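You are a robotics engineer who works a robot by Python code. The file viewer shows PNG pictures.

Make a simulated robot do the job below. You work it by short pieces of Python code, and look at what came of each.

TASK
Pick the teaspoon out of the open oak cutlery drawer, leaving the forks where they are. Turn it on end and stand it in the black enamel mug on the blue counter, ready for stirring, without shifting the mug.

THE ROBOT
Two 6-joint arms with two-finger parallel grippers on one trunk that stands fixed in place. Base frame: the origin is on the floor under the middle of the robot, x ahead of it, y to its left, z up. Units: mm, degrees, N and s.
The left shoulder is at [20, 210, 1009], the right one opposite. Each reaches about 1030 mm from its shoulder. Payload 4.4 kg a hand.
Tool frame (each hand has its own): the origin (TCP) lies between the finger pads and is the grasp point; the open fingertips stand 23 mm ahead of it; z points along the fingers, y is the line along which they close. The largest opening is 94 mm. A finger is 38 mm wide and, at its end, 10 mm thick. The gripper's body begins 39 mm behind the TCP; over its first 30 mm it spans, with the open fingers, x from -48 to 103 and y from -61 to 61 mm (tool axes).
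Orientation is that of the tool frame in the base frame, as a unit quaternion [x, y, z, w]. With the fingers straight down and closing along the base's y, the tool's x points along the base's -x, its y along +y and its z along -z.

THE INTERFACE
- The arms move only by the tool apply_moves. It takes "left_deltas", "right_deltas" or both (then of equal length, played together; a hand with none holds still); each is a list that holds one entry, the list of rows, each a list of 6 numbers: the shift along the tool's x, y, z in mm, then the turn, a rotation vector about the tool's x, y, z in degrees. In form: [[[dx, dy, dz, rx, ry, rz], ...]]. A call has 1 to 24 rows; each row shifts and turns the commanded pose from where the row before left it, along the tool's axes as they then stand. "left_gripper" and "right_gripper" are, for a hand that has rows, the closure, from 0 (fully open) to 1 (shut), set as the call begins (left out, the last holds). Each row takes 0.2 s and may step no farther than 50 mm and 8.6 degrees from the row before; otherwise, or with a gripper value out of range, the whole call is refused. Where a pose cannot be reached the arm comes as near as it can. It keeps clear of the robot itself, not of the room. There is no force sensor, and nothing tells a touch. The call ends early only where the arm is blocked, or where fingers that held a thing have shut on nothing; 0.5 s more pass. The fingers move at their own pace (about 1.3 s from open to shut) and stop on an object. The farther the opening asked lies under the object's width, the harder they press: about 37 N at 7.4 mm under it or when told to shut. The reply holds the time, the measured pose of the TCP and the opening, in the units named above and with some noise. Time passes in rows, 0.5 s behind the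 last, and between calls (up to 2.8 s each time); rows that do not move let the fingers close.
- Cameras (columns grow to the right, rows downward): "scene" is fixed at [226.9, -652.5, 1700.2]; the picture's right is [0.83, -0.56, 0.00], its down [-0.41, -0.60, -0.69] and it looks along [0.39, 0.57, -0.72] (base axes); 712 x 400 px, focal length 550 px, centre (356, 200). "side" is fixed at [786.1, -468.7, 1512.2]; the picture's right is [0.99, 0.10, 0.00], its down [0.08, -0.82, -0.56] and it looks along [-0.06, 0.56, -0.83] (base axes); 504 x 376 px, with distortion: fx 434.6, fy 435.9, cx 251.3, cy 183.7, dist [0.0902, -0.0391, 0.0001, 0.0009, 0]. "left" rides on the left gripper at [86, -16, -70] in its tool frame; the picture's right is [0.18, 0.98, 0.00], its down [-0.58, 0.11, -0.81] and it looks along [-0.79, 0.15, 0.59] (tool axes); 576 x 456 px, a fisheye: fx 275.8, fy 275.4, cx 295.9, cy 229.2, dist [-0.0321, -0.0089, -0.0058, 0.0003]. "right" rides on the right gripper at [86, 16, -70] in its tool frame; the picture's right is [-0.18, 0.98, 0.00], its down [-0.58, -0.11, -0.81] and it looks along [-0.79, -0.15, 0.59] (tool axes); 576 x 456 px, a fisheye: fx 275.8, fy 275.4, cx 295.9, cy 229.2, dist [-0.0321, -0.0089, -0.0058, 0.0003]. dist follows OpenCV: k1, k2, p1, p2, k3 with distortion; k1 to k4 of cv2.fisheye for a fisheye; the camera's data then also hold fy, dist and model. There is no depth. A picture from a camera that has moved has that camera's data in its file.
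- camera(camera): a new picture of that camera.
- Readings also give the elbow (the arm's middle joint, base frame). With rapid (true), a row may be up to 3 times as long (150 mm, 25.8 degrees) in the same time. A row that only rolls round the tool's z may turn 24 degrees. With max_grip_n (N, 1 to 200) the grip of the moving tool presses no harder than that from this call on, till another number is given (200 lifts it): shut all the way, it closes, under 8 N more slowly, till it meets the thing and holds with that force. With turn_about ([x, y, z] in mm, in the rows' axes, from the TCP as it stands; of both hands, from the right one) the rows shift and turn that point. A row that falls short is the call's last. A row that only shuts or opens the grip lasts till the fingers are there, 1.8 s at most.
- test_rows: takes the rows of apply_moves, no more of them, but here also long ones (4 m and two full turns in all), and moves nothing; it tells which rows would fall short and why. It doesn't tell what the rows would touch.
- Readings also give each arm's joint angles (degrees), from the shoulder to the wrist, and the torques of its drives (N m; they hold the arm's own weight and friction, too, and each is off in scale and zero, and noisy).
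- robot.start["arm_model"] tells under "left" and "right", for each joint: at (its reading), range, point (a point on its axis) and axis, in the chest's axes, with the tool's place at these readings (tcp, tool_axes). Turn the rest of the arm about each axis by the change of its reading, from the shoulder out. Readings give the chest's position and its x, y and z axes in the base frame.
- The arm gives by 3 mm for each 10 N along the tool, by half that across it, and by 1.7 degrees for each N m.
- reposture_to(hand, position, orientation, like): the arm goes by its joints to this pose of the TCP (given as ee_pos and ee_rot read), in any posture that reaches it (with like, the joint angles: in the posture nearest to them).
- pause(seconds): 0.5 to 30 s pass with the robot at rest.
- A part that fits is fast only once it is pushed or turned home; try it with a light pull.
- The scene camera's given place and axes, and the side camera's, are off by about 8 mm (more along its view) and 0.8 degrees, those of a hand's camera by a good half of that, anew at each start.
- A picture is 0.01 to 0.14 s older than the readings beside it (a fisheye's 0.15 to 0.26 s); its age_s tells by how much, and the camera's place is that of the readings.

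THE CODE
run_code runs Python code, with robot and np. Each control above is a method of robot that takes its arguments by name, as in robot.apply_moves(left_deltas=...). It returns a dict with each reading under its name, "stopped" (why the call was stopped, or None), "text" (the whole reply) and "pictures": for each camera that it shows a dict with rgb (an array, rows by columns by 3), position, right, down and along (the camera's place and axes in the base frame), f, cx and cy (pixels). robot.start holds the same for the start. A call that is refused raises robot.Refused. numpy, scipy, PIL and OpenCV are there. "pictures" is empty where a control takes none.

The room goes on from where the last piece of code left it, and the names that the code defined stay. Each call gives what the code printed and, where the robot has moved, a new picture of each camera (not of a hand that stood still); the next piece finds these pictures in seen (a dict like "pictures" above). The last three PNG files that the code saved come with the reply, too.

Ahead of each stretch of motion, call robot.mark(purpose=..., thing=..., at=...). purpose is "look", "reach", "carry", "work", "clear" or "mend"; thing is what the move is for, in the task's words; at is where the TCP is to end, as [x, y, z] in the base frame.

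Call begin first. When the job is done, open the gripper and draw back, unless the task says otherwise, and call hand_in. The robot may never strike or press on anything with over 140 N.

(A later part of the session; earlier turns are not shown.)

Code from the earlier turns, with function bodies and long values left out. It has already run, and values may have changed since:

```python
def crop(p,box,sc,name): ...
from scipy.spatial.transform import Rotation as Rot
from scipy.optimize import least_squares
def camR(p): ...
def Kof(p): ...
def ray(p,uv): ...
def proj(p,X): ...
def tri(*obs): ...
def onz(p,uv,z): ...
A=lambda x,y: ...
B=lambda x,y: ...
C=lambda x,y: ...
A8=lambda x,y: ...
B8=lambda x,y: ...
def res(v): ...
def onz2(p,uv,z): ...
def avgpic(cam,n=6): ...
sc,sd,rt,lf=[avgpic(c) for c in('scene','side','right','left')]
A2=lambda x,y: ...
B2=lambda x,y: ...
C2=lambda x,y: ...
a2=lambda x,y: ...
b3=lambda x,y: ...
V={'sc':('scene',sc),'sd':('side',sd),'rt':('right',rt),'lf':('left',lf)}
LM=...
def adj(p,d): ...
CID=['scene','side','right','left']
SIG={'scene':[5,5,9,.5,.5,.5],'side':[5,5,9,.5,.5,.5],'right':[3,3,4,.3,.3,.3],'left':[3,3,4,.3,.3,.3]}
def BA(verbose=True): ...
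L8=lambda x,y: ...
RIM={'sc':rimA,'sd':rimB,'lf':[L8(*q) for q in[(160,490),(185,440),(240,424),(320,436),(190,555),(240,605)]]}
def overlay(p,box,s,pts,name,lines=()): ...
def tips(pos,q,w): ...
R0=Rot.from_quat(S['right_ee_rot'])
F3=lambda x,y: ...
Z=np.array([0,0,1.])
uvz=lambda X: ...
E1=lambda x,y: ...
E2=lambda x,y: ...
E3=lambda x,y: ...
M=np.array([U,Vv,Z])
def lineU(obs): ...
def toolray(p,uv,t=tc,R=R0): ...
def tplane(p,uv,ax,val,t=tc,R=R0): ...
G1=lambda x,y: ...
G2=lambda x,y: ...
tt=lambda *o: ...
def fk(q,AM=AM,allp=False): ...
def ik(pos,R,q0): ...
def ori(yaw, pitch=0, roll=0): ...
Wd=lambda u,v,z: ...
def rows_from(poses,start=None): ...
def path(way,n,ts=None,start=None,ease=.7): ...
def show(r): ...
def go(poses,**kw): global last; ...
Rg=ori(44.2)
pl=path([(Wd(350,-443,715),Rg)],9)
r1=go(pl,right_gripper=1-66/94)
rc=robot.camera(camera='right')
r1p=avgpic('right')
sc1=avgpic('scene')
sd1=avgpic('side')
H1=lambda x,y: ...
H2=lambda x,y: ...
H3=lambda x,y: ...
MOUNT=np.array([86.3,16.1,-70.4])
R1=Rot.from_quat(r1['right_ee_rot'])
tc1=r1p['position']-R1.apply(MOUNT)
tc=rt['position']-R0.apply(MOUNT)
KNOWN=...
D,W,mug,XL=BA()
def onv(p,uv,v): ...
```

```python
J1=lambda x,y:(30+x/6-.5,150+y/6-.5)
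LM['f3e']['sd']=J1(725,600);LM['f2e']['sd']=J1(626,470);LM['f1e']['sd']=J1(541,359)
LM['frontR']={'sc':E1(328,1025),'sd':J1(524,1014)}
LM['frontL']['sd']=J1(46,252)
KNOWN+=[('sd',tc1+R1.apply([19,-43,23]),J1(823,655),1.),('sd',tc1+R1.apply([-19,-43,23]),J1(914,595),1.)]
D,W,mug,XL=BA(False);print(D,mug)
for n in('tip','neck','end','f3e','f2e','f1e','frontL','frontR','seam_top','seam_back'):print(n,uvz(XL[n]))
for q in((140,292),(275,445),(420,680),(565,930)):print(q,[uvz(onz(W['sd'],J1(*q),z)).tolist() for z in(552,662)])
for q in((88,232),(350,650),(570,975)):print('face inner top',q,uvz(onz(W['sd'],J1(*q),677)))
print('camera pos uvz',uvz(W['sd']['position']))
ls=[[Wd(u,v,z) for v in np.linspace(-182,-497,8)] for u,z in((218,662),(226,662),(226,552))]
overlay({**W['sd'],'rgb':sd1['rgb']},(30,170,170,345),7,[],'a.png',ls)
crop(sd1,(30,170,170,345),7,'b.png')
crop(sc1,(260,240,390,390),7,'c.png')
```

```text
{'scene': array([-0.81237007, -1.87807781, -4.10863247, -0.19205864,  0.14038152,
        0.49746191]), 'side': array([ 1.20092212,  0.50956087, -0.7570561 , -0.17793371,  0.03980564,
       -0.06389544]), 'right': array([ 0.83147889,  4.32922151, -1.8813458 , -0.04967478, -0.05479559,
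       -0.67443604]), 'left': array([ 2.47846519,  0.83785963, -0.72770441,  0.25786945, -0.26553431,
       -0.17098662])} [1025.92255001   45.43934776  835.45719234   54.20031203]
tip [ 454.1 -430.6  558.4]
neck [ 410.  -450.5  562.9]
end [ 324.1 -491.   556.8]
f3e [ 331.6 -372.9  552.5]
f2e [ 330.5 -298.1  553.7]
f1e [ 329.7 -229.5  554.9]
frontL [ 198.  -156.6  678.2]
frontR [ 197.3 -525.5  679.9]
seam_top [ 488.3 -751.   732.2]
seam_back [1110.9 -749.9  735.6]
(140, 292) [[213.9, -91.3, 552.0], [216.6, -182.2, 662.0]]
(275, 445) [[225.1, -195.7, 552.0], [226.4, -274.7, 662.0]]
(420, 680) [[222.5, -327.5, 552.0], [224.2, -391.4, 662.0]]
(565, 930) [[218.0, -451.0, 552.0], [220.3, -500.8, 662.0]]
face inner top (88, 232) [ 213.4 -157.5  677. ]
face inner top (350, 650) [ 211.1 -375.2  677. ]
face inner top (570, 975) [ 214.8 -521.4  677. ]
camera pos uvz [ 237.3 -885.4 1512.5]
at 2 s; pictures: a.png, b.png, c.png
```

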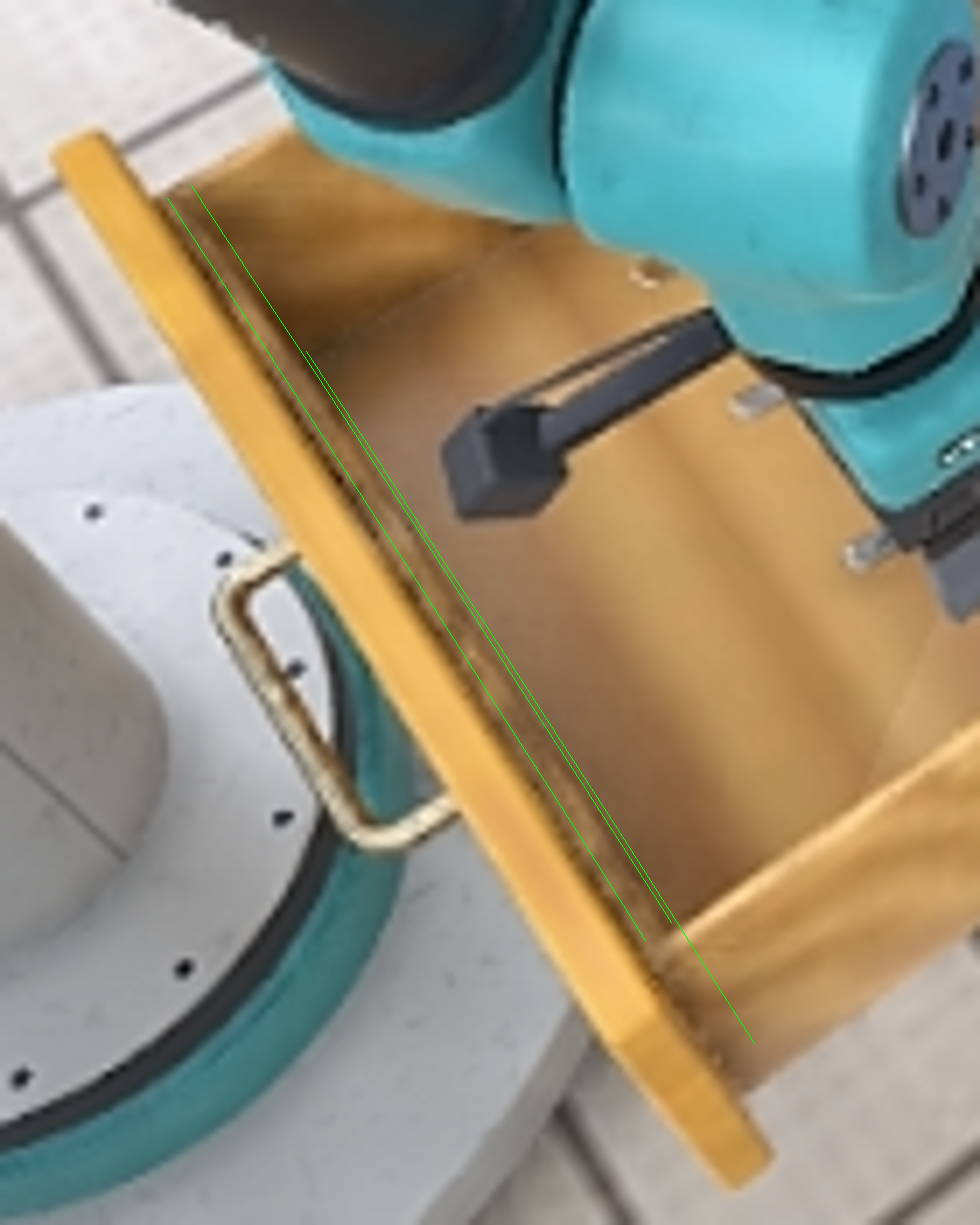

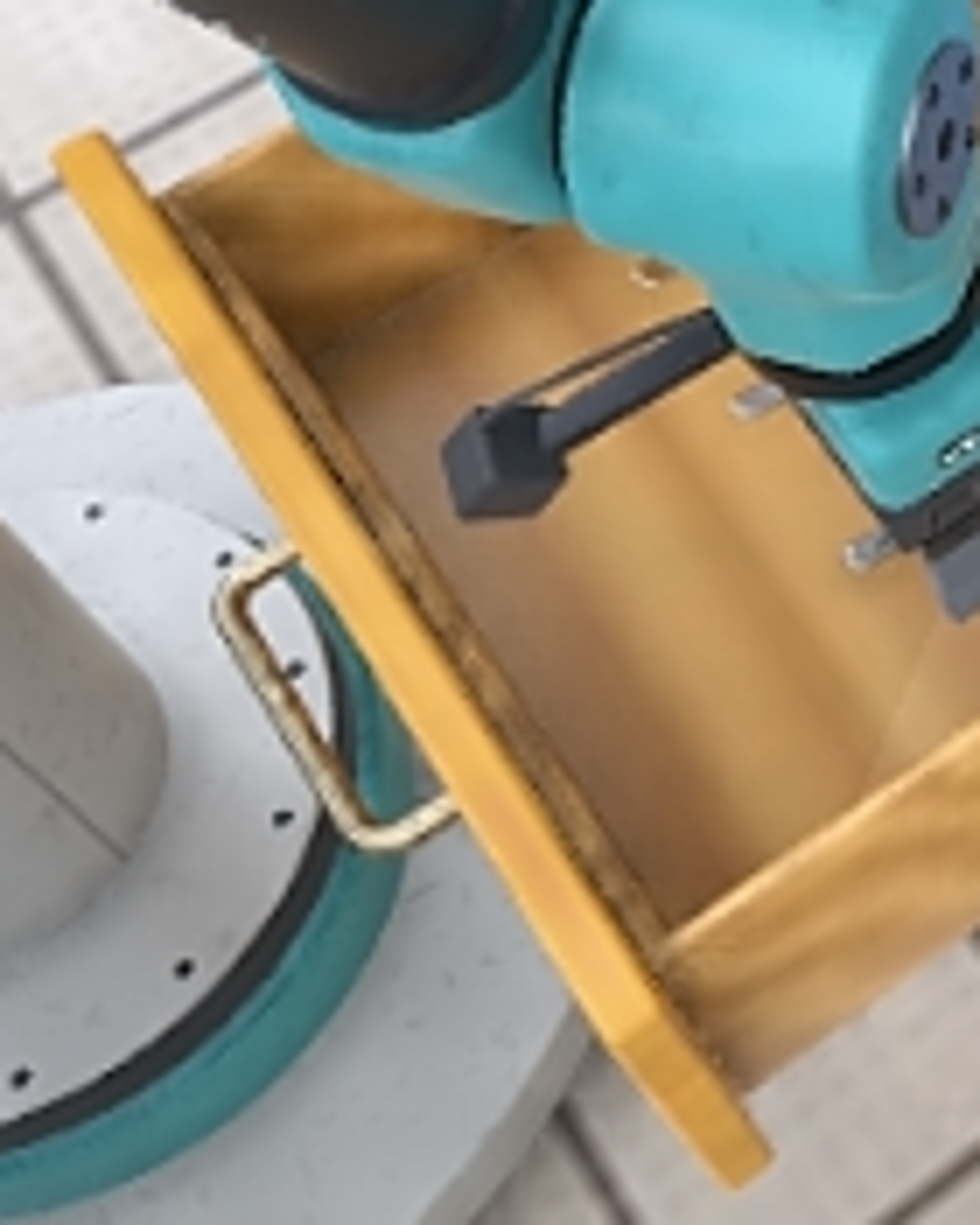

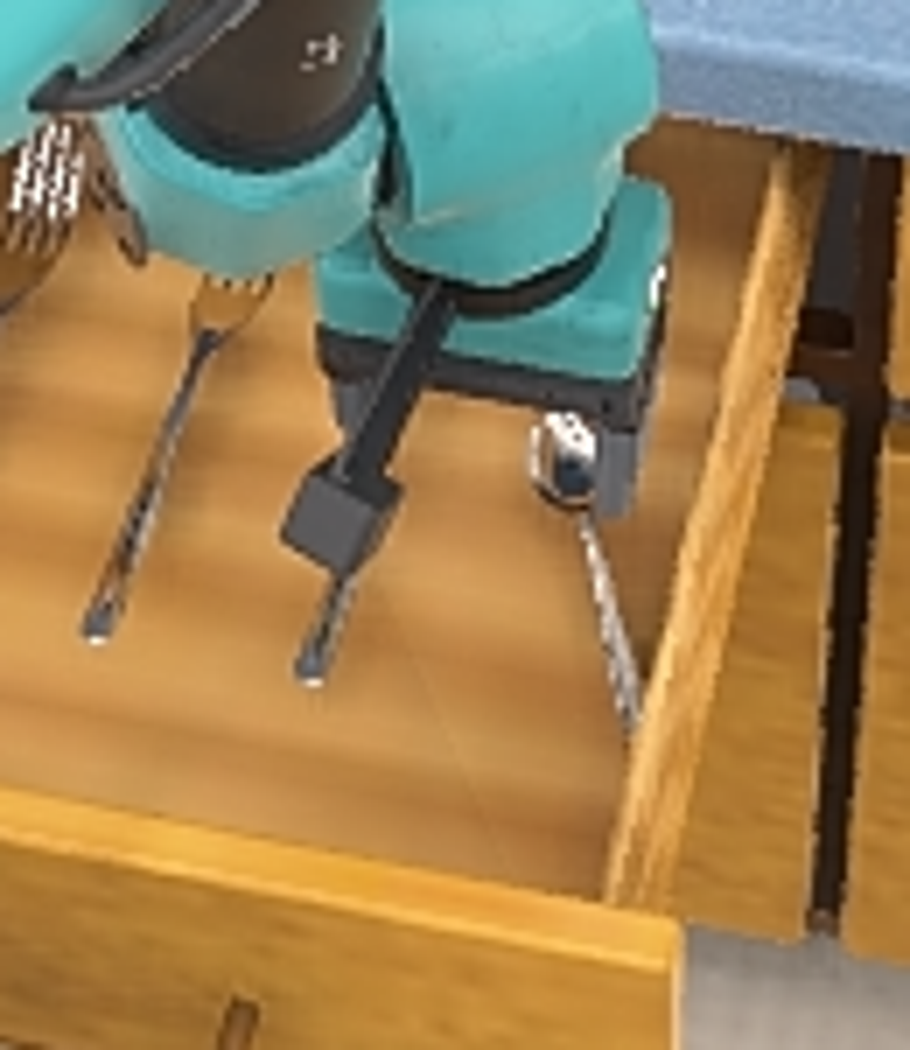

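```python
def placepose(yaw,lean,off,zt=741,ell=125.5,glean=0):
    # off: distance of the spoon from the mug's centre toward the robot at rim height
    R=ori(yaw,90+lean-glean);h=np.array([np.cos(np.radians(yaw)),np.sin(np.radians(yaw)),0])
    tip=np.r_[mug[:2],zt]+h*(-off+(837-zt)*np.tan(np.radians(lean)))
    g=np.radians(glean);return tip-R.apply([-ell*np.cos(g),0,19+ell*np.sin(g)]),R
for yaw in(5,14,22):
  for lean in(0,10,15):
    p,R=placepose(yaw,lean,40)
    for q0 in([-5,90,0,30,-25,-35,0],[-5,90,0,30,-120,-30,100],[-5,90,0,30,60,-30,-80]):
        q,e=ik(p,R,q0);print(yaw,lean,p.round(),q.round(0),round(e,1),fk(q,allp=True)[2][[3,4,5]].round().tolist())
p,R=placepose(14,10,40)
print(robot.test_rows(right_deltas=[rows_from([(Wd(335,-441,800),Rg),(np.array([850,0,980.]),ori(14,90)),(p+[0,0,115],R),(p,R)]).tolist()])['text'])
# coffee level
cof=[B8(*q) for q in((285,345),(360,335),(450,360),(520,410),(560,465))]
for z in range(745,790,10):print(z,[np.linalg.norm(onz(W['sd'],q,z)[:2]-mug[:2]).round(1) for q in cof])
```

```text
5 0 [967.  40. 616.] [-12. 115.   0.   9.  12. -31. -30.] 50.0 [[421.0, -53.0, 818.0], [539.0, -19.0, 796.0], [750.0, 8.0, 642.0]]
5 0 [967.  40. 616.] [  -4.  118.    0.    5. -164.   28.  146.] 69.3 [[414.0, -95.0, 777.0], [535.0, -77.0, 751.0], [751.0, 44.0, 665.0]]
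5 0 [967.  40. 616.] [-12. 115.   0.   9.  12. -31. -30.] 50.0 [[421.0, -53.0, 818.0], [539.0, -19.0, 796.0], [750.0, 8.0, 642.0]]
5 10 [1006.   44.  614.] [-11. 115.   0.  11.   4. -38. -23.] 96.3 [[421.0, -58.0, 815.0], [540.0, -24.0, 790.0], [752.0, -2.0, 638.0]]
5 10 [1006.   44.  614.] [-11. 115.   0.  11.   4. -38. -23.] 96.3 [[421.0, -58.0, 815.0], [540.0, -24.0, 790.0], [752.0, -2.0, 638.0]]
5 10 [1006.   44.  614.] [-11. 115.   0.  11.   4. -38. -23.] 96.3 [[421.0, -58.0, 815.0], [540.0, -24.0, 790.0], [752.0, -2.0, 638.0]]
5 15 [1026.   45.  615.] [-10. 115.   0.  11.   1. -41. -21.] 120.1 [[422.0, -60.0, 816.0], [540.0, -27.0, 789.0], [754.0, -7.0, 639.0]]
5 15 [1026.   45.  615.] [-10. 115.   0.  11.   1. -41. -21.] 120.1 [[422.0, -60.0, 816.0], [540.0, -27.0, 789.0], [754.0, -7.0, 639.0]]
5 15 [1026.   45.  615.] [-10. 115.   0.  11.   1. -41. -21.] 120.1 [[422.0, -60.0, 816.0], [540.0, -27.0, 789.0], [754.0, -7.0, 639.0]]
14 0 [969.  31. 616.] [ -9. 114.   0.  12.  -8. -30. -13.] 44.3 [[426.0, -70.0, 815.0], [544.0, -39.0, 786.0], [760.0, -24.0, 640.0]]
14 0 [969.  31. 616.] [ -9. 114.   0.  12.  -8. -30. -13.] 44.3 [[426.0, -70.0, 815.0], [544.0, -39.0, 786.0], [760.0, -24.0, 640.0]]
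14 0 [969.  31. 616.] [ -9. 114.   0.  12.  -8. -30. -13.] 44.3 [[426.0, -70.0, 815.0], [544.0, -39.0, 786.0], [760.0, -24.0, 640.0]]
14 10 [1007.   41.  614.] [ -9. 114.   0.  13. -11. -38. -11.] 92.0 [[425.0, -71.0, 814.0], [543.0, -40.0, 783.0], [759.0, -25.0, 637.0]]
14 10 [1007.   41.  614.] [ -9. 114.   0.  13. -11. -38. -11.] 92.0 [[425.0, -71.0, 814.0], [543.0, -40.0, 783.0], [759.0, -25.0, 637.0]]
14 10 [1007.   41.  614.] [ -9. 114.   0.  13. -11. -38. -11.] 92.0 [[425.0, -71.0, 814.0], [543.0, -40.0, 783.0], [759.0, -25.0, 637.0]]
14 15 [1026.   45.  615.] [ -9. 114.   0.  13. -12. -41. -10.] 116.4 [[426.0, -71.0, 814.0], [543.0, -41.0, 783.0], [760.0, -26.0, 638.0]]
14 15 [1026.   45.  615.] [ -9. 114.   0.  13. -12. -41. -10.] 116.4 [[426.0, -71.0, 814.0], [543.0, -41.0, 783.0], [760.0, -26.0, 638.0]]
14 15 [1026.   45.  615.] [ -9. 114.   0.  13. -12. -41. -10.] 116.4 [[426.0, -71.0, 814.0], [543.0, -41.0, 783.0], [760.0, -26.0, 638.0]]
22 0 [971.  23. 616.] [ -7. 114.   0.  15. -26. -32.   1.] 43.7 [[430.0, -88.0, 813.0], [548.0, -61.0, 778.0], [770.0, -51.0, 640.0]]
22 0 [971.  23. 616.] [ -7. 114.   0.  15. -26. -32.   1.] 43.7 [[430.0, -88.0, 813.0], [548.0, -61.0, 778.0], [770.0, -51.0, 640.0]]
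22 0 [971.  23. 616.] [ -7. 114.   0.  15. -26. -32.   1.] 43.7 [[430.0, -88.0, 813.0], [548.0, -61.0, 778.0], [770.0, -51.0, 640.0]]
22 10 [1007.   38.  614.] [ -7. 114.   0.  15. -24. -39.   0.] 91.6 [[429.0, -85.0, 812.0], [546.0, -57.0, 777.0], [767.0, -46.0, 637.0]]
22 10 [1007.   38.  614.] [ -7. 114.   0.  15. -24. -39.   0.] 91.6 [[429.0, -85.0, 812.0], [546.0, -57.0, 777.0], [767.0, -46.0, 637.0]]
22 10 [1007.   38.  614.] [ -7. 114.   0.  15. -24. -39.   0.] 91.6 [[429.0, -85.0, 812.0], [546.0, -57.0, 777.0], [767.0, -46.0, 637.0]]
22 15 [1026.   45.  615.] [ -7. 114.   0.  15. -24. -42.  -0.] 116.0 [[429.0, -83.0, 813.0], [546.0, -54.0, 778.0], [766.0, -43.0, 638.0]]
22 15 [1026.   45.  615.] [ -7. 114.   0.  15. -24. -42.  -0.] 116.0 [[429.0, -83.0, 813.0], [546.0, -54.0, 778.0], [766.0, -43.0, 638.0]]
22 15 [1026.   45.  615.] [ -7. 114.   0.  15. -24. -42.  -0.] 116.0 [[429.0, -83.0, 813.0], [546.0, -54.0, 778.0], [766.0, -43.0, 638.0]]
right hand would fall short: row 2, 3, 4 (row 2: joint 4 at its end (1 is at the shoulder); short by 195.0 mm and 52.0 degrees; no clear posture reaches the last pose from here)
745 [np.float64(50.0), np.float64(51.4), np.float64(51.1), np.float64(50.5), np.float64(50.3)]
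755 [np.float64(44.8), np.float64(44.0), np.float64(43.0), np.float64(43.3), np.float64(45.1)]
765 [np.float64(40.3), np.float64(37.0), np.float64(35.0), np.float64(36.6), np.float64(40.7)]
775 [np.float64(36.9), np.float64(30.6), np.float64(26.9), np.float64(30.5), np.float64(37.4)]
785 [np.float64(35.0), np.float64(24.9), np.float64(18.9), np.float64(25.4), np.float64(35.6)]
at 2 s; pictures: scene, side
```

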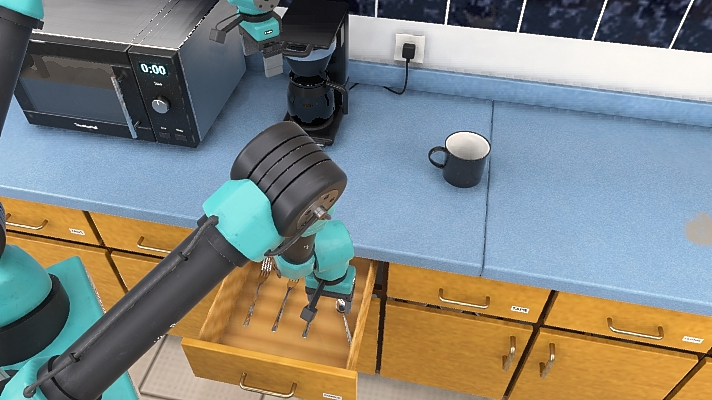

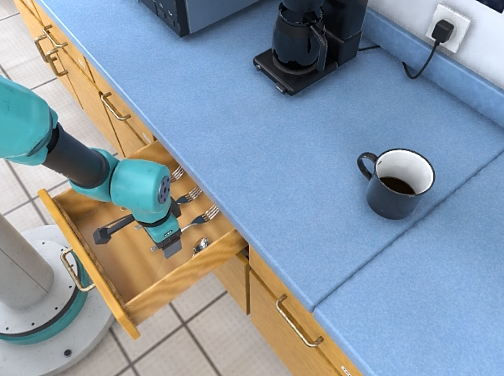

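```python
RZ=Rot.from_euler('z',180,degrees=True)
def placepose(yaw,lean,off,zt=741,tipT=(-125.5,0,19),hd=14):
    R=ori(yaw,90+lean)*RZ;h=np.array([np.cos(np.radians(hd)),np.sin(np.radians(hd)),0])
    rimpt=np.r_[mug[:2],837]-h*off;d=R.apply([-1,0,0]);tip=rimpt+d*(zt-837)/d[2]
    return tip-R.apply(tipT),R
for yaw in(0,5,10,14):
  for lean in(0,10,15):
    p,R=placepose(yaw,lean,40)
    for dz in(0,115):
        q,e=ik(p+[0,0,dz],R,[-5,90,0,30,10,-35,150]);print(yaw,lean,dz,p.round(),q.round(0),round(e,1),fk(q,allp=True)[2][[3,5]].round().tolist())
```

```text
0 0 0 [968.  36. 866.] [-18.  89.   0.  32.  32. -35. 133.] 0.0 [[467.0, -65.0, 1027.0], [791.0, 36.0, 866.0]]
0 0 115 [968.  36. 866.] [-20.  78.   0.  37.  40. -32. 124.] 0.0 [[460.0, -79.0, 1113.0], [791.0, 36.0, 981.0]]
0 10 0 [964.  36. 861.] [-17.  92.   0.  31.  19. -45. 143.] 0.0 [[466.0, -59.0, 999.0], [789.0, 36.0, 830.0]]
0 10 115 [964.  36. 861.] [-20.  81.   0.  40.  24. -43. 139.] 0.0 [[461.0, -72.0, 1095.0], [789.0, 36.0, 945.0]]
0 15 0 [962.  36. 857.] [-17.  95.   0.  28.  15. -49. 146.] 0.0 [[463.0, -54.0, 974.0], [791.0, 36.0, 811.0]]
0 15 115 [962.  36. 857.] [-20.  83.   0.  39.  19. -48. 143.] 0.0 [[463.0, -69.0, 1080.0], [791.0, 36.0, 926.0]]
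5 0 0 [968.  34. 866.] [-17.  87.   0.  36.  22. -34. 142.] 0.0 [[470.0, -75.0, 1037.0], [792.0, 19.0, 866.0]]
5 0 115 [968.  34. 866.] [-19.  77.   0.  41.  31. -29. 133.] 0.0 [[460.0, -87.0, 1121.0], [792.0, 19.0, 981.0]]
5 10 0 [964.  34. 861.] [-16.  91.   0.  36.  12. -45. 150.] 0.0 [[469.0, -70.0, 1010.0], [790.0, 18.0, 830.0]]
5 10 115 [964.  34. 861.] [-19.  79.   0.  44.  16. -42. 146.] 0.0 [[463.0, -83.0, 1104.0], [790.0, 18.0, 945.0]]
5 15 0 [962.  34. 857.] [-16.  93.   0.  33.   8. -49. 153.] 0.0 [[468.0, -66.0, 987.0], [792.0, 19.0, 811.0]]
5 15 115 [962.  34. 857.] [-19.  81.   0.  43.  12. -47. 150.] 0.0 [[465.0, -80.0, 1088.0], [792.0, 19.0, 926.0]]
10 0 0 [968.  32. 866.] [-16.  86.   0.  40.  12. -33. 150.] 0.0 [[472.0, -85.0, 1044.0], [794.0, 2.0, 866.0]]
10 0 115 [968.  32. 866.] [-19.  76.   0.  44.  20. -28. 143.] 0.0 [[461.0, -96.0, 1127.0], [794.0, 2.0, 981.0]]
10 10 0 [964.  32. 861.] [-15.  89.   0.  39.   3. -45. 157.] 0.0 [[473.0, -81.0, 1016.0], [792.0, 1.0, 831.0]]
10 10 115 [964.  32. 861.] [-18.  78.   0.  47.   8. -41. 154.] 0.0 [[464.0, -93.0, 1109.0], [792.0, 1.0, 945.0]]
10 15 0 [962.  31. 857.] [-15.  92.   0.  37.   0. -49. 160.] 0.0 [[471.0, -78.0, 994.0], [794.0, 2.0, 811.0]]
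10 15 115 [962.  31. 857.] [-18.  80.   0.  46.   4. -47. 157.] 0.0 [[467.0, -91.0, 1094.0], [794.0, 2.0, 926.0]]
14 0 0 [969.  31. 866.] [-15.  85.   0.  42.   4. -33. 158.] 0.0 [[474.0, -93.0, 1047.0], [797.0, -12.0, 866.0]]
14 0 115 [969.  31. 866.] [-18.  75.   0.  46.  10. -27. 152.] 0.0 [[462.0, -103.0, 1130.0], [797.0, -12.0, 981.0]]
14 10 0 [964.  30. 861.] [-14.  89.   0.  41.  -3. -45. 163.] 0.0 [[475.0, -90.0, 1019.0], [795.0, -12.0, 831.0]]
14 10 115 [964.  30. 861.] [-17.  78.   0.  49.   1. -41. 160.] 0.0 [[466.0, -102.0, 1111.0], [795.0, -12.0, 946.0]]
14 15 0 [963.  30. 857.] [-14.  91.   0.  39.  -6. -49. 165.] 0.0 [[474.0, -87.0, 998.0], [797.0, -12.0, 811.0]]
14 15 115 [963.  30. 857.] [-17.  79.   0.  48.  -2. -47. 162.] 0.0 [[469.0, -99.0, 1096.0], [797.0, -12.0, 926.0]]
at 2 s; pictures: none, as the robot has not moved
```

```python
print(uvz(tc1))
pl=path([(Wd(380,-443,650),Rg),(Wd(387,-444,594),Rg)],8)
robot.mark(purpose='reach',thing='teaspoon',at=Wd(387,-444,577).round().tolist())
r2=go(pl)
r2p=avgpic('right');crop(r2p,(130,20,450,270),4,'a.png')
```

```text
[ 351.2 -440.8  714.6]
max step 25.8 0.0
stopped None t 4.2 pos [587.5 -47.3 595.6] uvz [ 388.2 -443.5  595.6] err [1.2 0.5 1.6] [ 0.04 -0.11  0.15] w 66.0 
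 q [-8.2, 73.6, 0.0, 106.3, -81.9, 19.9, 46.1] tq [-9.96, -36.94, -0.73, -2.92, -0.66, -0.4, -0.95]
at 4 s; pictures: scene, right, side, a.png
```

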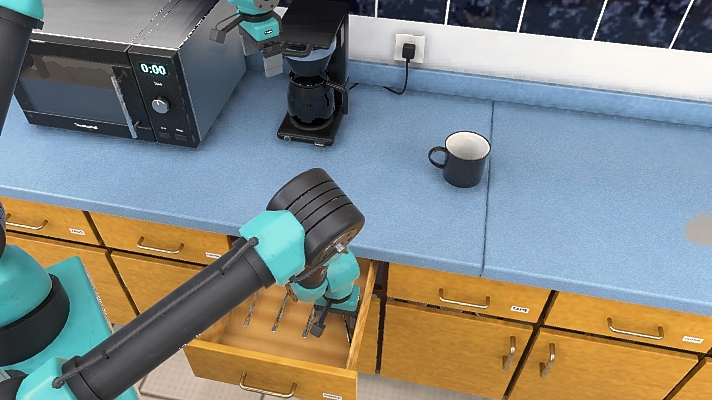

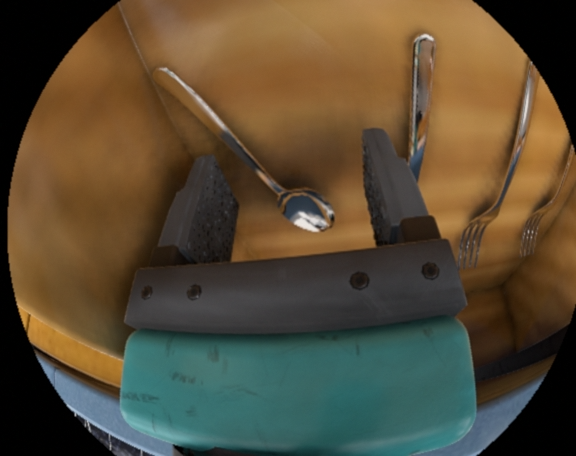

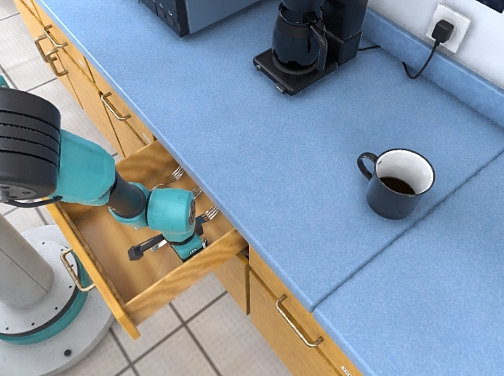

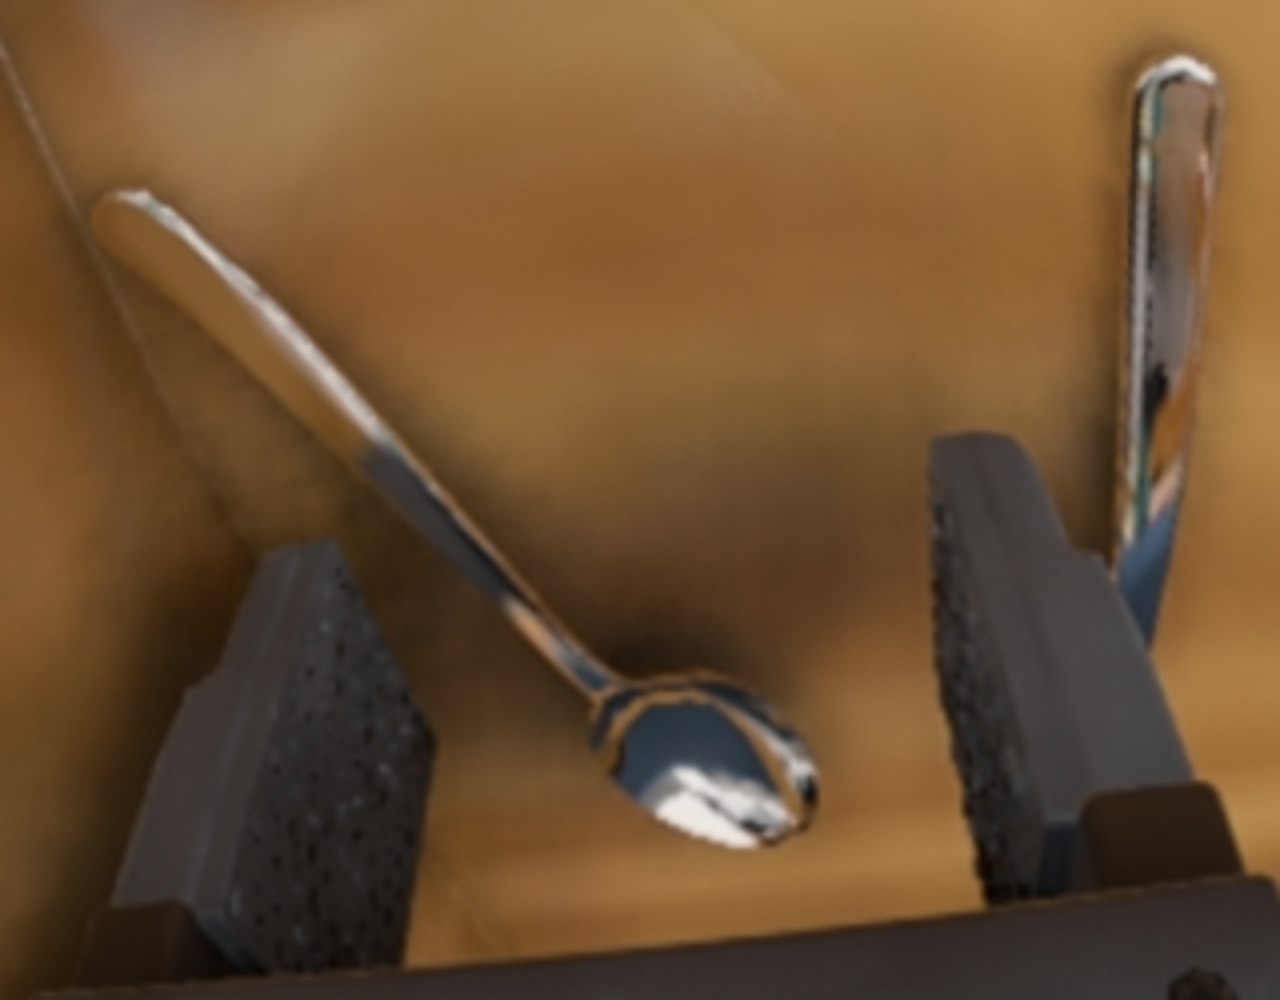

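```python
K1=lambda x,y:(130+x/4-.5,20+y/4-.5)
V['r2']=('right',r2p);R2=Rot.from_quat(r2['right_ee_rot']);tc2=r2p['position']-R2.apply(MOUNT);print(uvz(tc2))
LM['tip']['r2']=K1(792,836);LM['neck']['r2']=K1(606,697);LM['end']['r2']=K1(100,200);LM['f3e']['r2']=K1(1178,55)
D,W,mug,XL=BA(False);print(D['right'],mug)
for n in('tip','neck','end','f3e','f2e','f1e','frontL','frontR','seam_top','seam_back'):print(n,uvz(XL[n]),{v:(proj(W[v],XL[n])[0]-uv).round(1).tolist() for v,uv in LM[n].items()})
for n in('tip','neck','end','f3e'):print(n,'hand only',uvz(tri(*[(W[v],LM[n][v]) for v in('r1','r2')])[0]))
print('floor edge',lineU([('r1',H1(125,10)),('r1',H1(230,290)),('r2',K1(5,55)),('r2',K1(68,190)),('r2',K1(130,325))]))
# faint diagonal seam on the floor
for z in(548,551,554,557):
    a=np.array([uvz(onz(W['r1'],H1(*q),z))[:2] for q in((545,3),(720,140),(850,255))]);b=np.array([uvz(onz(W['r2'],K1(*q),z))[:2] for q in((690,8),(790,100))])
    k=np.polyfit(a[:,0],a[:,1],1);print(z,b[:,1]-np.polyval(k,b[:,0]))
e,t=XL['end'],XL['tip'];dd=(t-e)*[1,1,0];dd/=np.linalg.norm(dd);nn=np.cross(Z,dd)
for q in((100,200),(150,240),(230,310),(300,378),(375,455),(450,535),(513,604),(570,662),(606,697),(792,836)):
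    o,d=ray(W['r2'],K1(*q));X=o+d*((e-o)@nn)/(d@nn);print(round((X-e)@dd,1),uvz(X))
print('width',np.abs((onz(W['r2'],K1(175,215),557)-onz(W['r2'],K1(135,275),557))@nn),np.abs((onz(W['r2'],K1(392,435),561)-onz(W['r2'],K1(362,468),561))@nn))
```

```text
[ 388.1 -443.7  595. ]
[ 2.14467222  4.45754719 -2.71356651 -0.04058218  0.38460906 -0.59490038] [1024.76446303   42.75078209  835.056703     53.92132892]
tip [ 451.2 -432.8  562.2] {'sc': [0.9, 0.4], 'rt': [-0.7, 0.1], 'r1': [-0.7, 0.9], 'sd': [-0.4, 0.0], 'r2': [1.0, -0.2]}
neck [ 404.7 -452.9  570. ] {'sc': [0.3, 0.4], 'rt': [-1.1, -0.3], 'r1': [-2.6, 0.3], 'r2': [1.3, 0.1]}
end [ 322.1 -490.6  561.3] {'rt': [0.7, -0.1], 'r1': [-0.7, -0.2], 'r2': [0.2, -0.0]}
f3e [ 331.7 -373.   550.6] {'sc': [-0.5, 0.4], 'r1': [-0.4, 0.0], 'sd': [0.1, 0.3], 'r2': [0.2, 0.1]}
f2e [ 330.1 -299.2  555. ] {'sc': [-0.0, 0.0], 'r1': [0.1, 0.1], 'sd': [0.0, 0.2]}
f1e [ 329.6 -231.   555.8] {'sc': [0.1, 0.3], 'r1': [0.2, 0.0], 'sd': [0.2, 0.1]}
frontL [ 198.6 -158.   678.9] {'sc': [0.2, 0.3], 'sd': [-0.0, -0.3]}
frontR [ 197.  -525.7  680.7] {'sc': [-0.4, -0.5], 'sd': [0.1, 0.6]}
seam_top [ 486.  -751.2  732.9] {'sc': [0.0, -1.0], 'sd': [0.0, 0.4], 'rt': [-0.0, -0.1], 'lf': [-0.2, -0.4]}
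seam_back [1108.5 -751.9  734. ] {'sc': [-0.1, 0.5], 'lf': [0.1, 0.6]}
tip hand only [ 448.2 -432.6  564.4]
neck hand only [ 402.5 -451.5  572.6]
end hand only [ 321.8 -489.4  563.5]
f3e hand only [ 332.  -372.3  549. ]
floor edge (array([-493.9,  561.7]), array([ 0.3, -0.3, -0.1, -0.2,  0.3]))
548 [-0.95255    -1.83143975]
551 [-1.04551592 -1.92762838]
554 [-1.1458808  -1.95848219]
557 [-1.23976266 -2.17174495]
-0.0 [ 322.1 -490.6  561.4]
8.0 [ 329.4 -487.3  561. ]
21.2 [ 341.4 -482.   561.2]
33.1 [ 352.3 -477.1  562.2]
46.2 [ 364.2 -471.8  563.9]
59.7 [ 376.6 -466.2  566. ]
71.7 [ 387.5 -461.3  568.1]
83.0 [ 397.8 -456.7  569.3]
90.5 [ 404.7 -453.6  569.7]
139.9 [ 449.8 -433.4  563.2]
width 9.510921067819574 6.278662056235153
at 4 s; pictures: none, as the robot has not moved
```

```python
SAMEZ=[['end','f3e','f2e','f1e'],['seam_top','seam_back'],['frontL','frontR'],['h2L','h2R'],['sockTL','sockTR'],['sockBL','sockBR'],['f1t','f2t']]
def BA2():
    names=list(LM);X0=[tri(*[(V[v][1],uv) for v,uv in LM[n].items()])[0] for n in names]
    hv=[v for v in V if V[v][0]=='right'];k=28+6*len(hv)
    def un(x):
        D={c:x[6*i:6*i+6] for i,c in enumerate(CID)};E={v:x[28+6*i:34+6*i] for i,v in enumerate(hv)}
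        def ad(v,c,p):
            d=D[c]+E.get(v,0);return adj(p,d)
        return D,{v:ad(v,c,p) for v,(c,p) in V.items()},x[24:28],x[k:].reshape(-1,3),E
    def r(x):
        D,W,m,X,E=un(x);o=[D[c]/SIG[c] for c in CID]+[e/[.6,.6,.6,.08,.08,.08] for e in E.values()];Xd=dict(zip(names,X))
        for v in V:
            ns=[n for n in names if v in LM[n]]
            if ns:o.append(((proj(W[v],[Xd[n] for n in ns])-[LM[n][v] for n in ns])/np.array([[1.3 if n in('tip','neck') else .7] for n in ns])).ravel())
        for v,Xi,uv,s in KNOWN: o.append((proj(adj(V[v][1],D[V[v][0]]),Xi)[0]-uv)/s)
        for v,pts in RIM.items(): o.append(np.array([np.linalg.norm(onz2(W[v],uv,m[2])[:2]-m[:2])-m[3] for uv in pts])/1.8)
        for g in SAMEZ: z=np.array([Xd[n][2] for n in g]);o.append((z-z.mean())/.5)
        return np.concatenate(o)
    f=least_squares(r,np.r_[np.zeros(24),[1020,40,830,53],np.zeros(k-28),np.ravel(X0)],loss='soft_l1',f_scale=2)
    D,W,m,X,E=un(f.x);sd_=np.sqrt(np.diag(np.linalg.inv(f.jac.T@f.jac)))
    print('right',D['right'].round(2),{v:e.round(2).tolist() for v,e in E.items()},'mug',m.round(1),sd_[24:28].round(1),'end sd',sd_[k:].reshape(-1,3)[names.index('end')].round(1))
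    return D,W,m,dict(zip(names,X))
D,W,mug,XL=BA2()
for n in('tip','neck','end','f3e','f2e','f1e','frontR','seam_top'):print(n,uvz(XL[n]),{v:(proj(W[v],XL[n])[0]-uv).round(1).tolist() for v,uv in LM[n].items()})
print('floor edge',lineU([('r1',H1(125,10)),('r1',H1(230,290)),('r2',K1(5,55)),('r2',K1(68,190)),('r2',K1(130,325))]))
e,t=XL['end'],XL['tip'];dd=(t-e)*[1,1,0];dd/=np.linalg.norm(dd);nn=np.cross(Z,dd)
for q in((100,200),(150,240),(230,310),(300,378),(375,455),(450,535),(513,604),(570,662),(606,697),(792,836)):
    o,d=ray(W['r2'],K1(*q));X=o+d*((e-o)@nn)/(d@nn);print(round((X-e)@dd,1),uvz(X))
```

```text
right [ 1.56  3.97 -1.52  0.1   0.19 -0.51] {'rt': [0.17, -0.25, 0.22, 0.02, -0.11, 0.05], 'r1': [-0.63, 0.11, -0.61, -0.03, 0.19, -0.08], 'r2': [0.76, -0.08, -0.04, -0.0, -0.03, -0.01]} mug [1024.2   43.8  835.    53.9] [2.5 2.2 2.  0.5] end sd [1.1 0.8 1.9]
tip [ 451.8 -432.8  561.6] {'sc': [0.7, 0.6], 'rt': [-0.6, 0.0], 'r1': [0.6, 0.7], 'sd': [-0.3, -0.1], 'r2': [0.0, -0.1]}
neck [ 406.4 -452.9  568.3] {'sc': [0.2, 0.5], 'rt': [-0.7, -0.3], 'r1': [-0.9, 0.4], 'r2': [0.7, 0.1]}
end [ 324.  -493.   555.8] {'rt': [0.0, 0.3], 'r1': [-0.1, -0.1], 'r2': [0.1, -0.1]}
f3e [ 330.8 -375.4  555.7] {'sc': [-0.1, 0.1], 'r1': [-0.3, 0.3], 'sd': [-0.3, 0.2], 'r2': [0.1, -0.0]}
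f2e [ 330.2 -301.1  555.8] {'sc': [0.2, 0.2], 'r1': [0.3, 0.1], 'sd': [0.2, 0.4]}
f1e [ 329.9 -232.6  555.8] {'sc': [0.2, 0.4], 'r1': [0.4, 0.0], 'sd': [0.5, 0.2]}
frontR [ 197.8 -526.1  680.5] {'sc': [-0.5, -0.3], 'sd': [0.2, 0.5]}
seam_top [ 486.9 -750.4  733.3] {'sc': [-0.0, -1.1], 'sd': [0.1, 0.1], 'rt': [-0.3, -0.2], 'lf': [-0.1, -0.4]}
floor edge (array([-497.2,  555. ]), array([ 0.3, -0.3, -0.1, -0.2,  0.3]))
-0.0 [ 324. -493.  556.]
8.4 [ 331.6 -489.5  555.8]
22.0 [ 343.9 -483.6  556.3]
34.2 [ 355.  -478.4  557.7]
47.6 [ 367.1 -472.7  559.8]
61.4 [ 379.6 -466.8  562.3]
73.5 [ 390.5 -461.7  564.8]
84.8 [ 400.8 -456.8  566.3]
92.4 [ 407.6 -453.6  567. ]
141.2 [ 451.7 -432.8  561.7]
at 4 s; pictures: none, as the robot has not moved
```

```python
go(path([(Wd(390,-445.3,586),Rg),(Wd(390,-445.3,578.5),Rg)],3,ease=.3))
robot.mark(purpose='work',thing='teaspoon',at=Wd(388,-435.5,578.5).round().tolist())
r3=go(path([(Wd(388,-435.5,578.5),Rg)],4),right_gripper=1-22/94,max_grip_n=25)
r3p=avgpic('right');crop(r3p,(130,20,450,270),4,'a.png')
```

```text
max step 6.5 0.0
stopped None t 5.2 pos [589.4 -46.  579.4] uvz [ 390.5 -443.9  579.4] err [0.5 1.4 0.9] [ 0.04 -0.11  0.41] w 66.0 
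 q [-7.6, 75.4, 0.0, 104.8, -83.2, 20.0, 46.9] tq [-11.27, -37.34, -0.52, -3.09, -0.6, -0.36, -0.94]
max step 3.6 0.0
stopped None t 6.4 pos [581.2 -40.3 579.6] uvz [ 388.6 -434.   579.6] err [0.6 1.5 1.1] [ 0.04 -0.11 -0.21] w 32.6 
 q [-7.8, 75.5, 0.0, 105.9, -86.2, 19.9, 49.9] tq [-10.86, -38.61, -1.45, -3.68, -0.55, -0.32, -0.88]
at 7 s; pictures: scene, right, side, a.png
```

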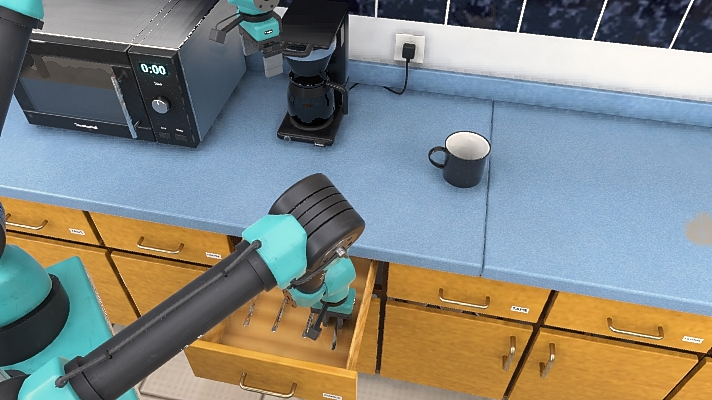

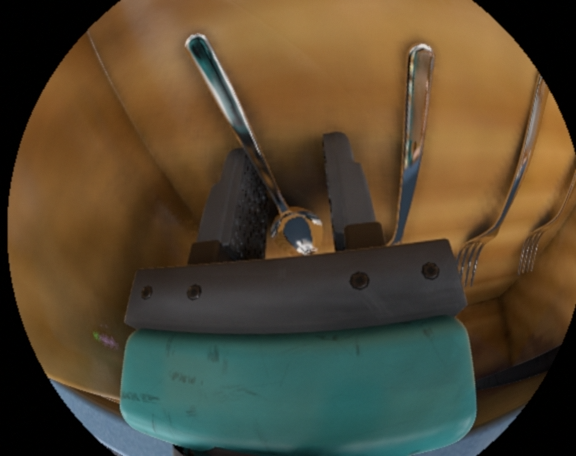

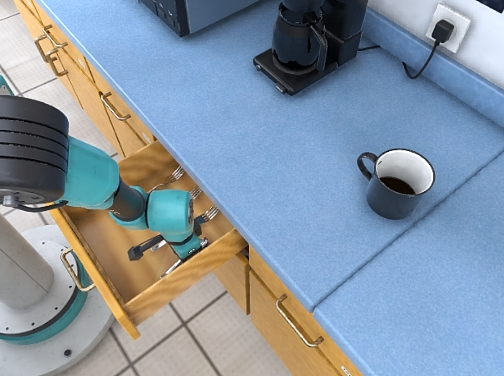

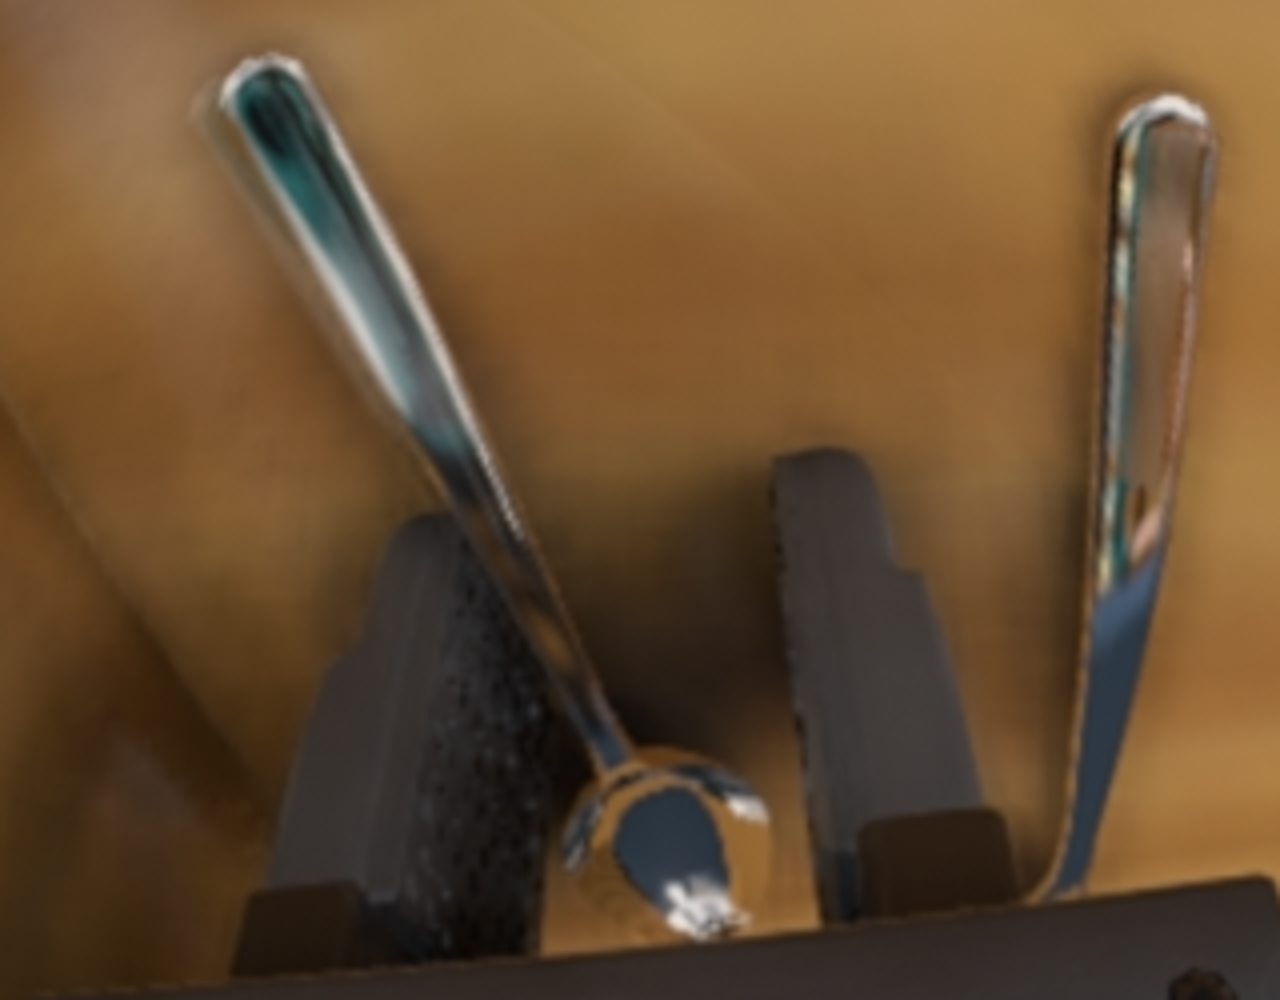

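```python
r3p=avgpic('right');crop(r3p,(130,20,450,270),4,'a.png')
def toolof(p):
    R=Rot.from_matrix(camR(p).T@CAMT);return p['position']-R.apply(MOUNT),R
CAMT=np.mean([R.inv().apply(camR(p)) for R,p in((R0,rt),(R1,r1p),(R2,r2p))],0)
tc3,R3=toolof(r3p);print(uvz(tc3),np.degrees((Rg.inv()*R3).as_rotvec()))
V['r3']=('right',r3p);LM['f3e']['r3']=K1(1167,95)
D,W,mug,XL=BA2();print(uvz(XL['f3e']))
w3=W['r3']
for q in((776,457),(455,515)):print(tplane(w3,K1(*q),2,23,tc3,R3))
for q in((931,438),(334,538)):print('66:',tplane(W['r2'],K1(*q),2,23,tc2,R2))
for q,z in(((252,59),556),((375,270),557),((450,430),560),((616,765),567),((718,937),562)):print(uvz(onz(w3,K1(*q),z)))
print('floor edge',lineU([('r1',H1(125,10)),('r1',H1(230,290)),('r2',K1(5,55)),('r2',K1(68,190)),('r2',K1(130,325)),('r3',K1(65,500)),('r3',K1(5,392))]))
```

```text
[ 388.  -435.2  579.6] [ 0.2309333  -0.16848512 -0.18164702]
right [ 1.66  3.93 -1.56  0.13  0.22 -0.49] {'rt': [0.17, -0.23, 0.22, 0.02, -0.11, 0.05], 'r1': [-0.74, 0.09, -0.58, -0.03, 0.21, -0.07], 'r2': [0.54, -0.1, 0.06, -0.0, -0.02, -0.01], 'r3': [0.26, 0.02, -0.14, -0.0, -0.01, -0.01]} mug [1024.2   43.6  835.1   53.9] [2.5 2.1 1.9 0.5] end sd [1.1 0.7 1.8]
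[ 330.9 -375.7  555.6]
[18.5 17.3 23. ]
[ 18.1 -18.3  23. ]
66: [18.4 34.  23. ]
66: [ 18.5 -32.8  23. ]
[ 313.5 -456.   556. ]
[ 338.8 -451.9  557. ]
[ 357.1 -449.5  560. ]
[ 404.  -442.7  567. ]
[ 455.5 -437.7  562. ]
floor edge (array([-495.8,  558.7]), array([ 0.6,  0.1, -0.7, -0.9, -0.4,  0.9,  0.4]))
at 7 s; pictures: a.png
```

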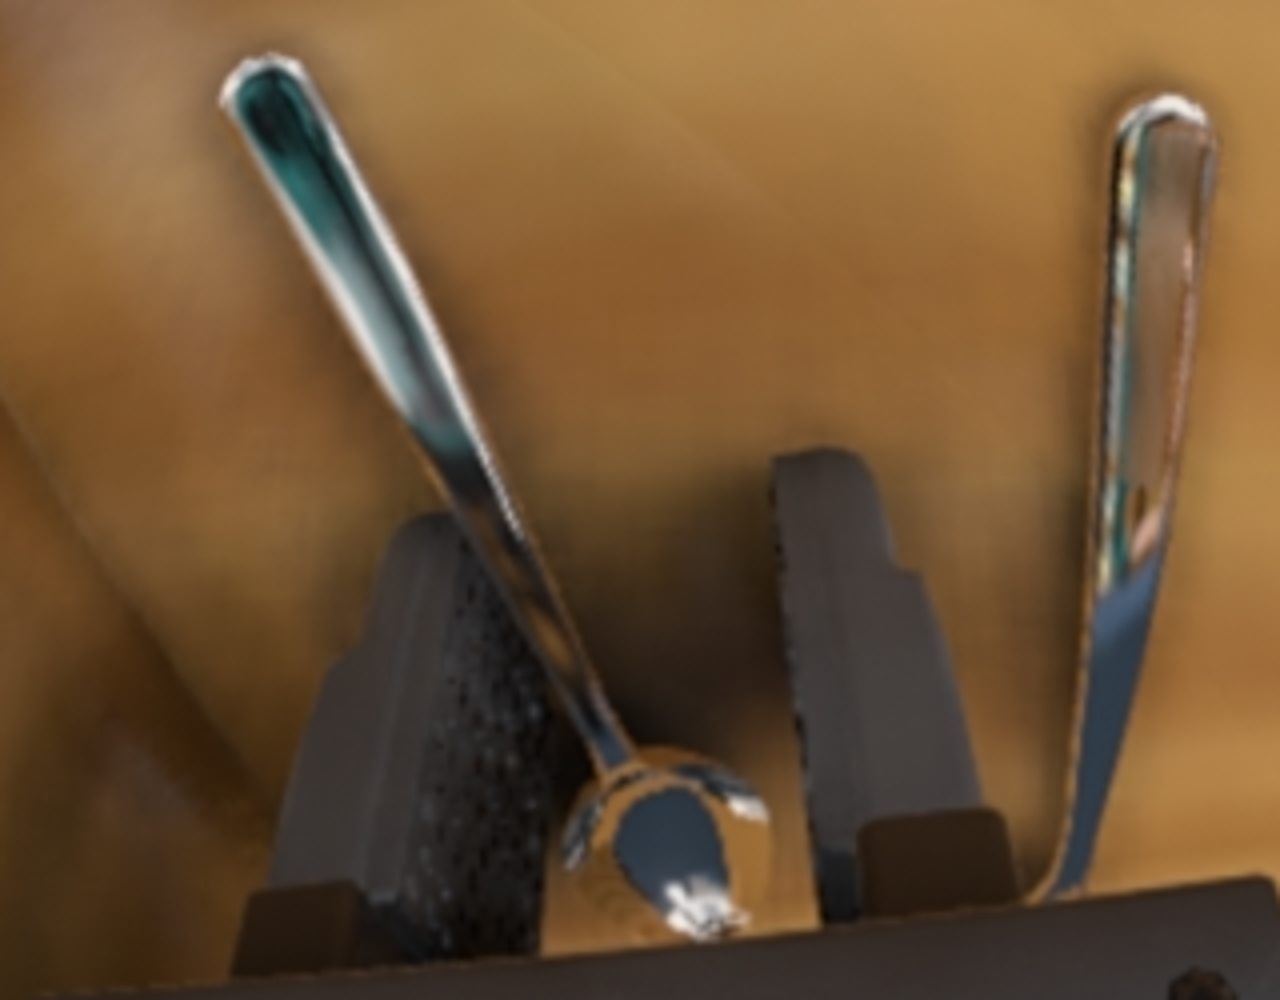

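```python
print(r3['text']);print(r3p['age_s'])
r4=robot.pause(seconds=.5);show(r4)
r4p=avgpic('right');crop(r4p,(130,20,450,270),4,'a.png')
```

```text
t: 6.4
left_ee_pos: [654.2, 348.9, 1055.8]
left_ee_rot: [0.001, 1.0, 0.0, 0.0]
left_grip_width: 93.9
left_joint angles: [-1.1, 31.0, 0.0, 88.3, -22.6, 63.0, 11.9]
left_joint torques: [-10.04, -27.1, 1.5, -9.12, -1.41, -0.04, -0.09]
left_elbow: [296.0, 336.7, 1366.5]
right_ee_pos: [581.2, -40.3, 579.6]
right_ee_rot: [-0.378, 0.926, 0.0, 0.001]
right_grip_width: 32.6
right_joint angles: [-7.8, 75.5, 0.0, 105.9, -86.2, 19.9, 49.9]
right_joint torques: [-10.86, -38.61, -1.45, -3.68, -0.55, -0.32, -0.88]
right_elbow: [478.3, -174.8, 1101.4]
right joints allow a turn about the tool's z of: [120.0, -220.0]
chest position: [1.0, 0.4, 1008.0]
chest axes: [[1.0, 0.0, 0.0], [0.0, 1.0, 0.0], [0.0, 0.0, 1.0]]
0.214
stopped None t 7.2 pos [581.3 -40.3 579.6] uvz [ 388.7 -434.1  579.6] err [0.7 1.4 1.1] [ 0.04 -0.11 -0.21] w 21.6 
 q [-7.8, 75.5, 0.0, 105.9, -86.2, 19.9, 49.9] tq [-10.32, -38.03, -1.68, -3.09, -0.54, -0.45, -0.9]
at 7 s; pictures: scene, right, side, a.png
```

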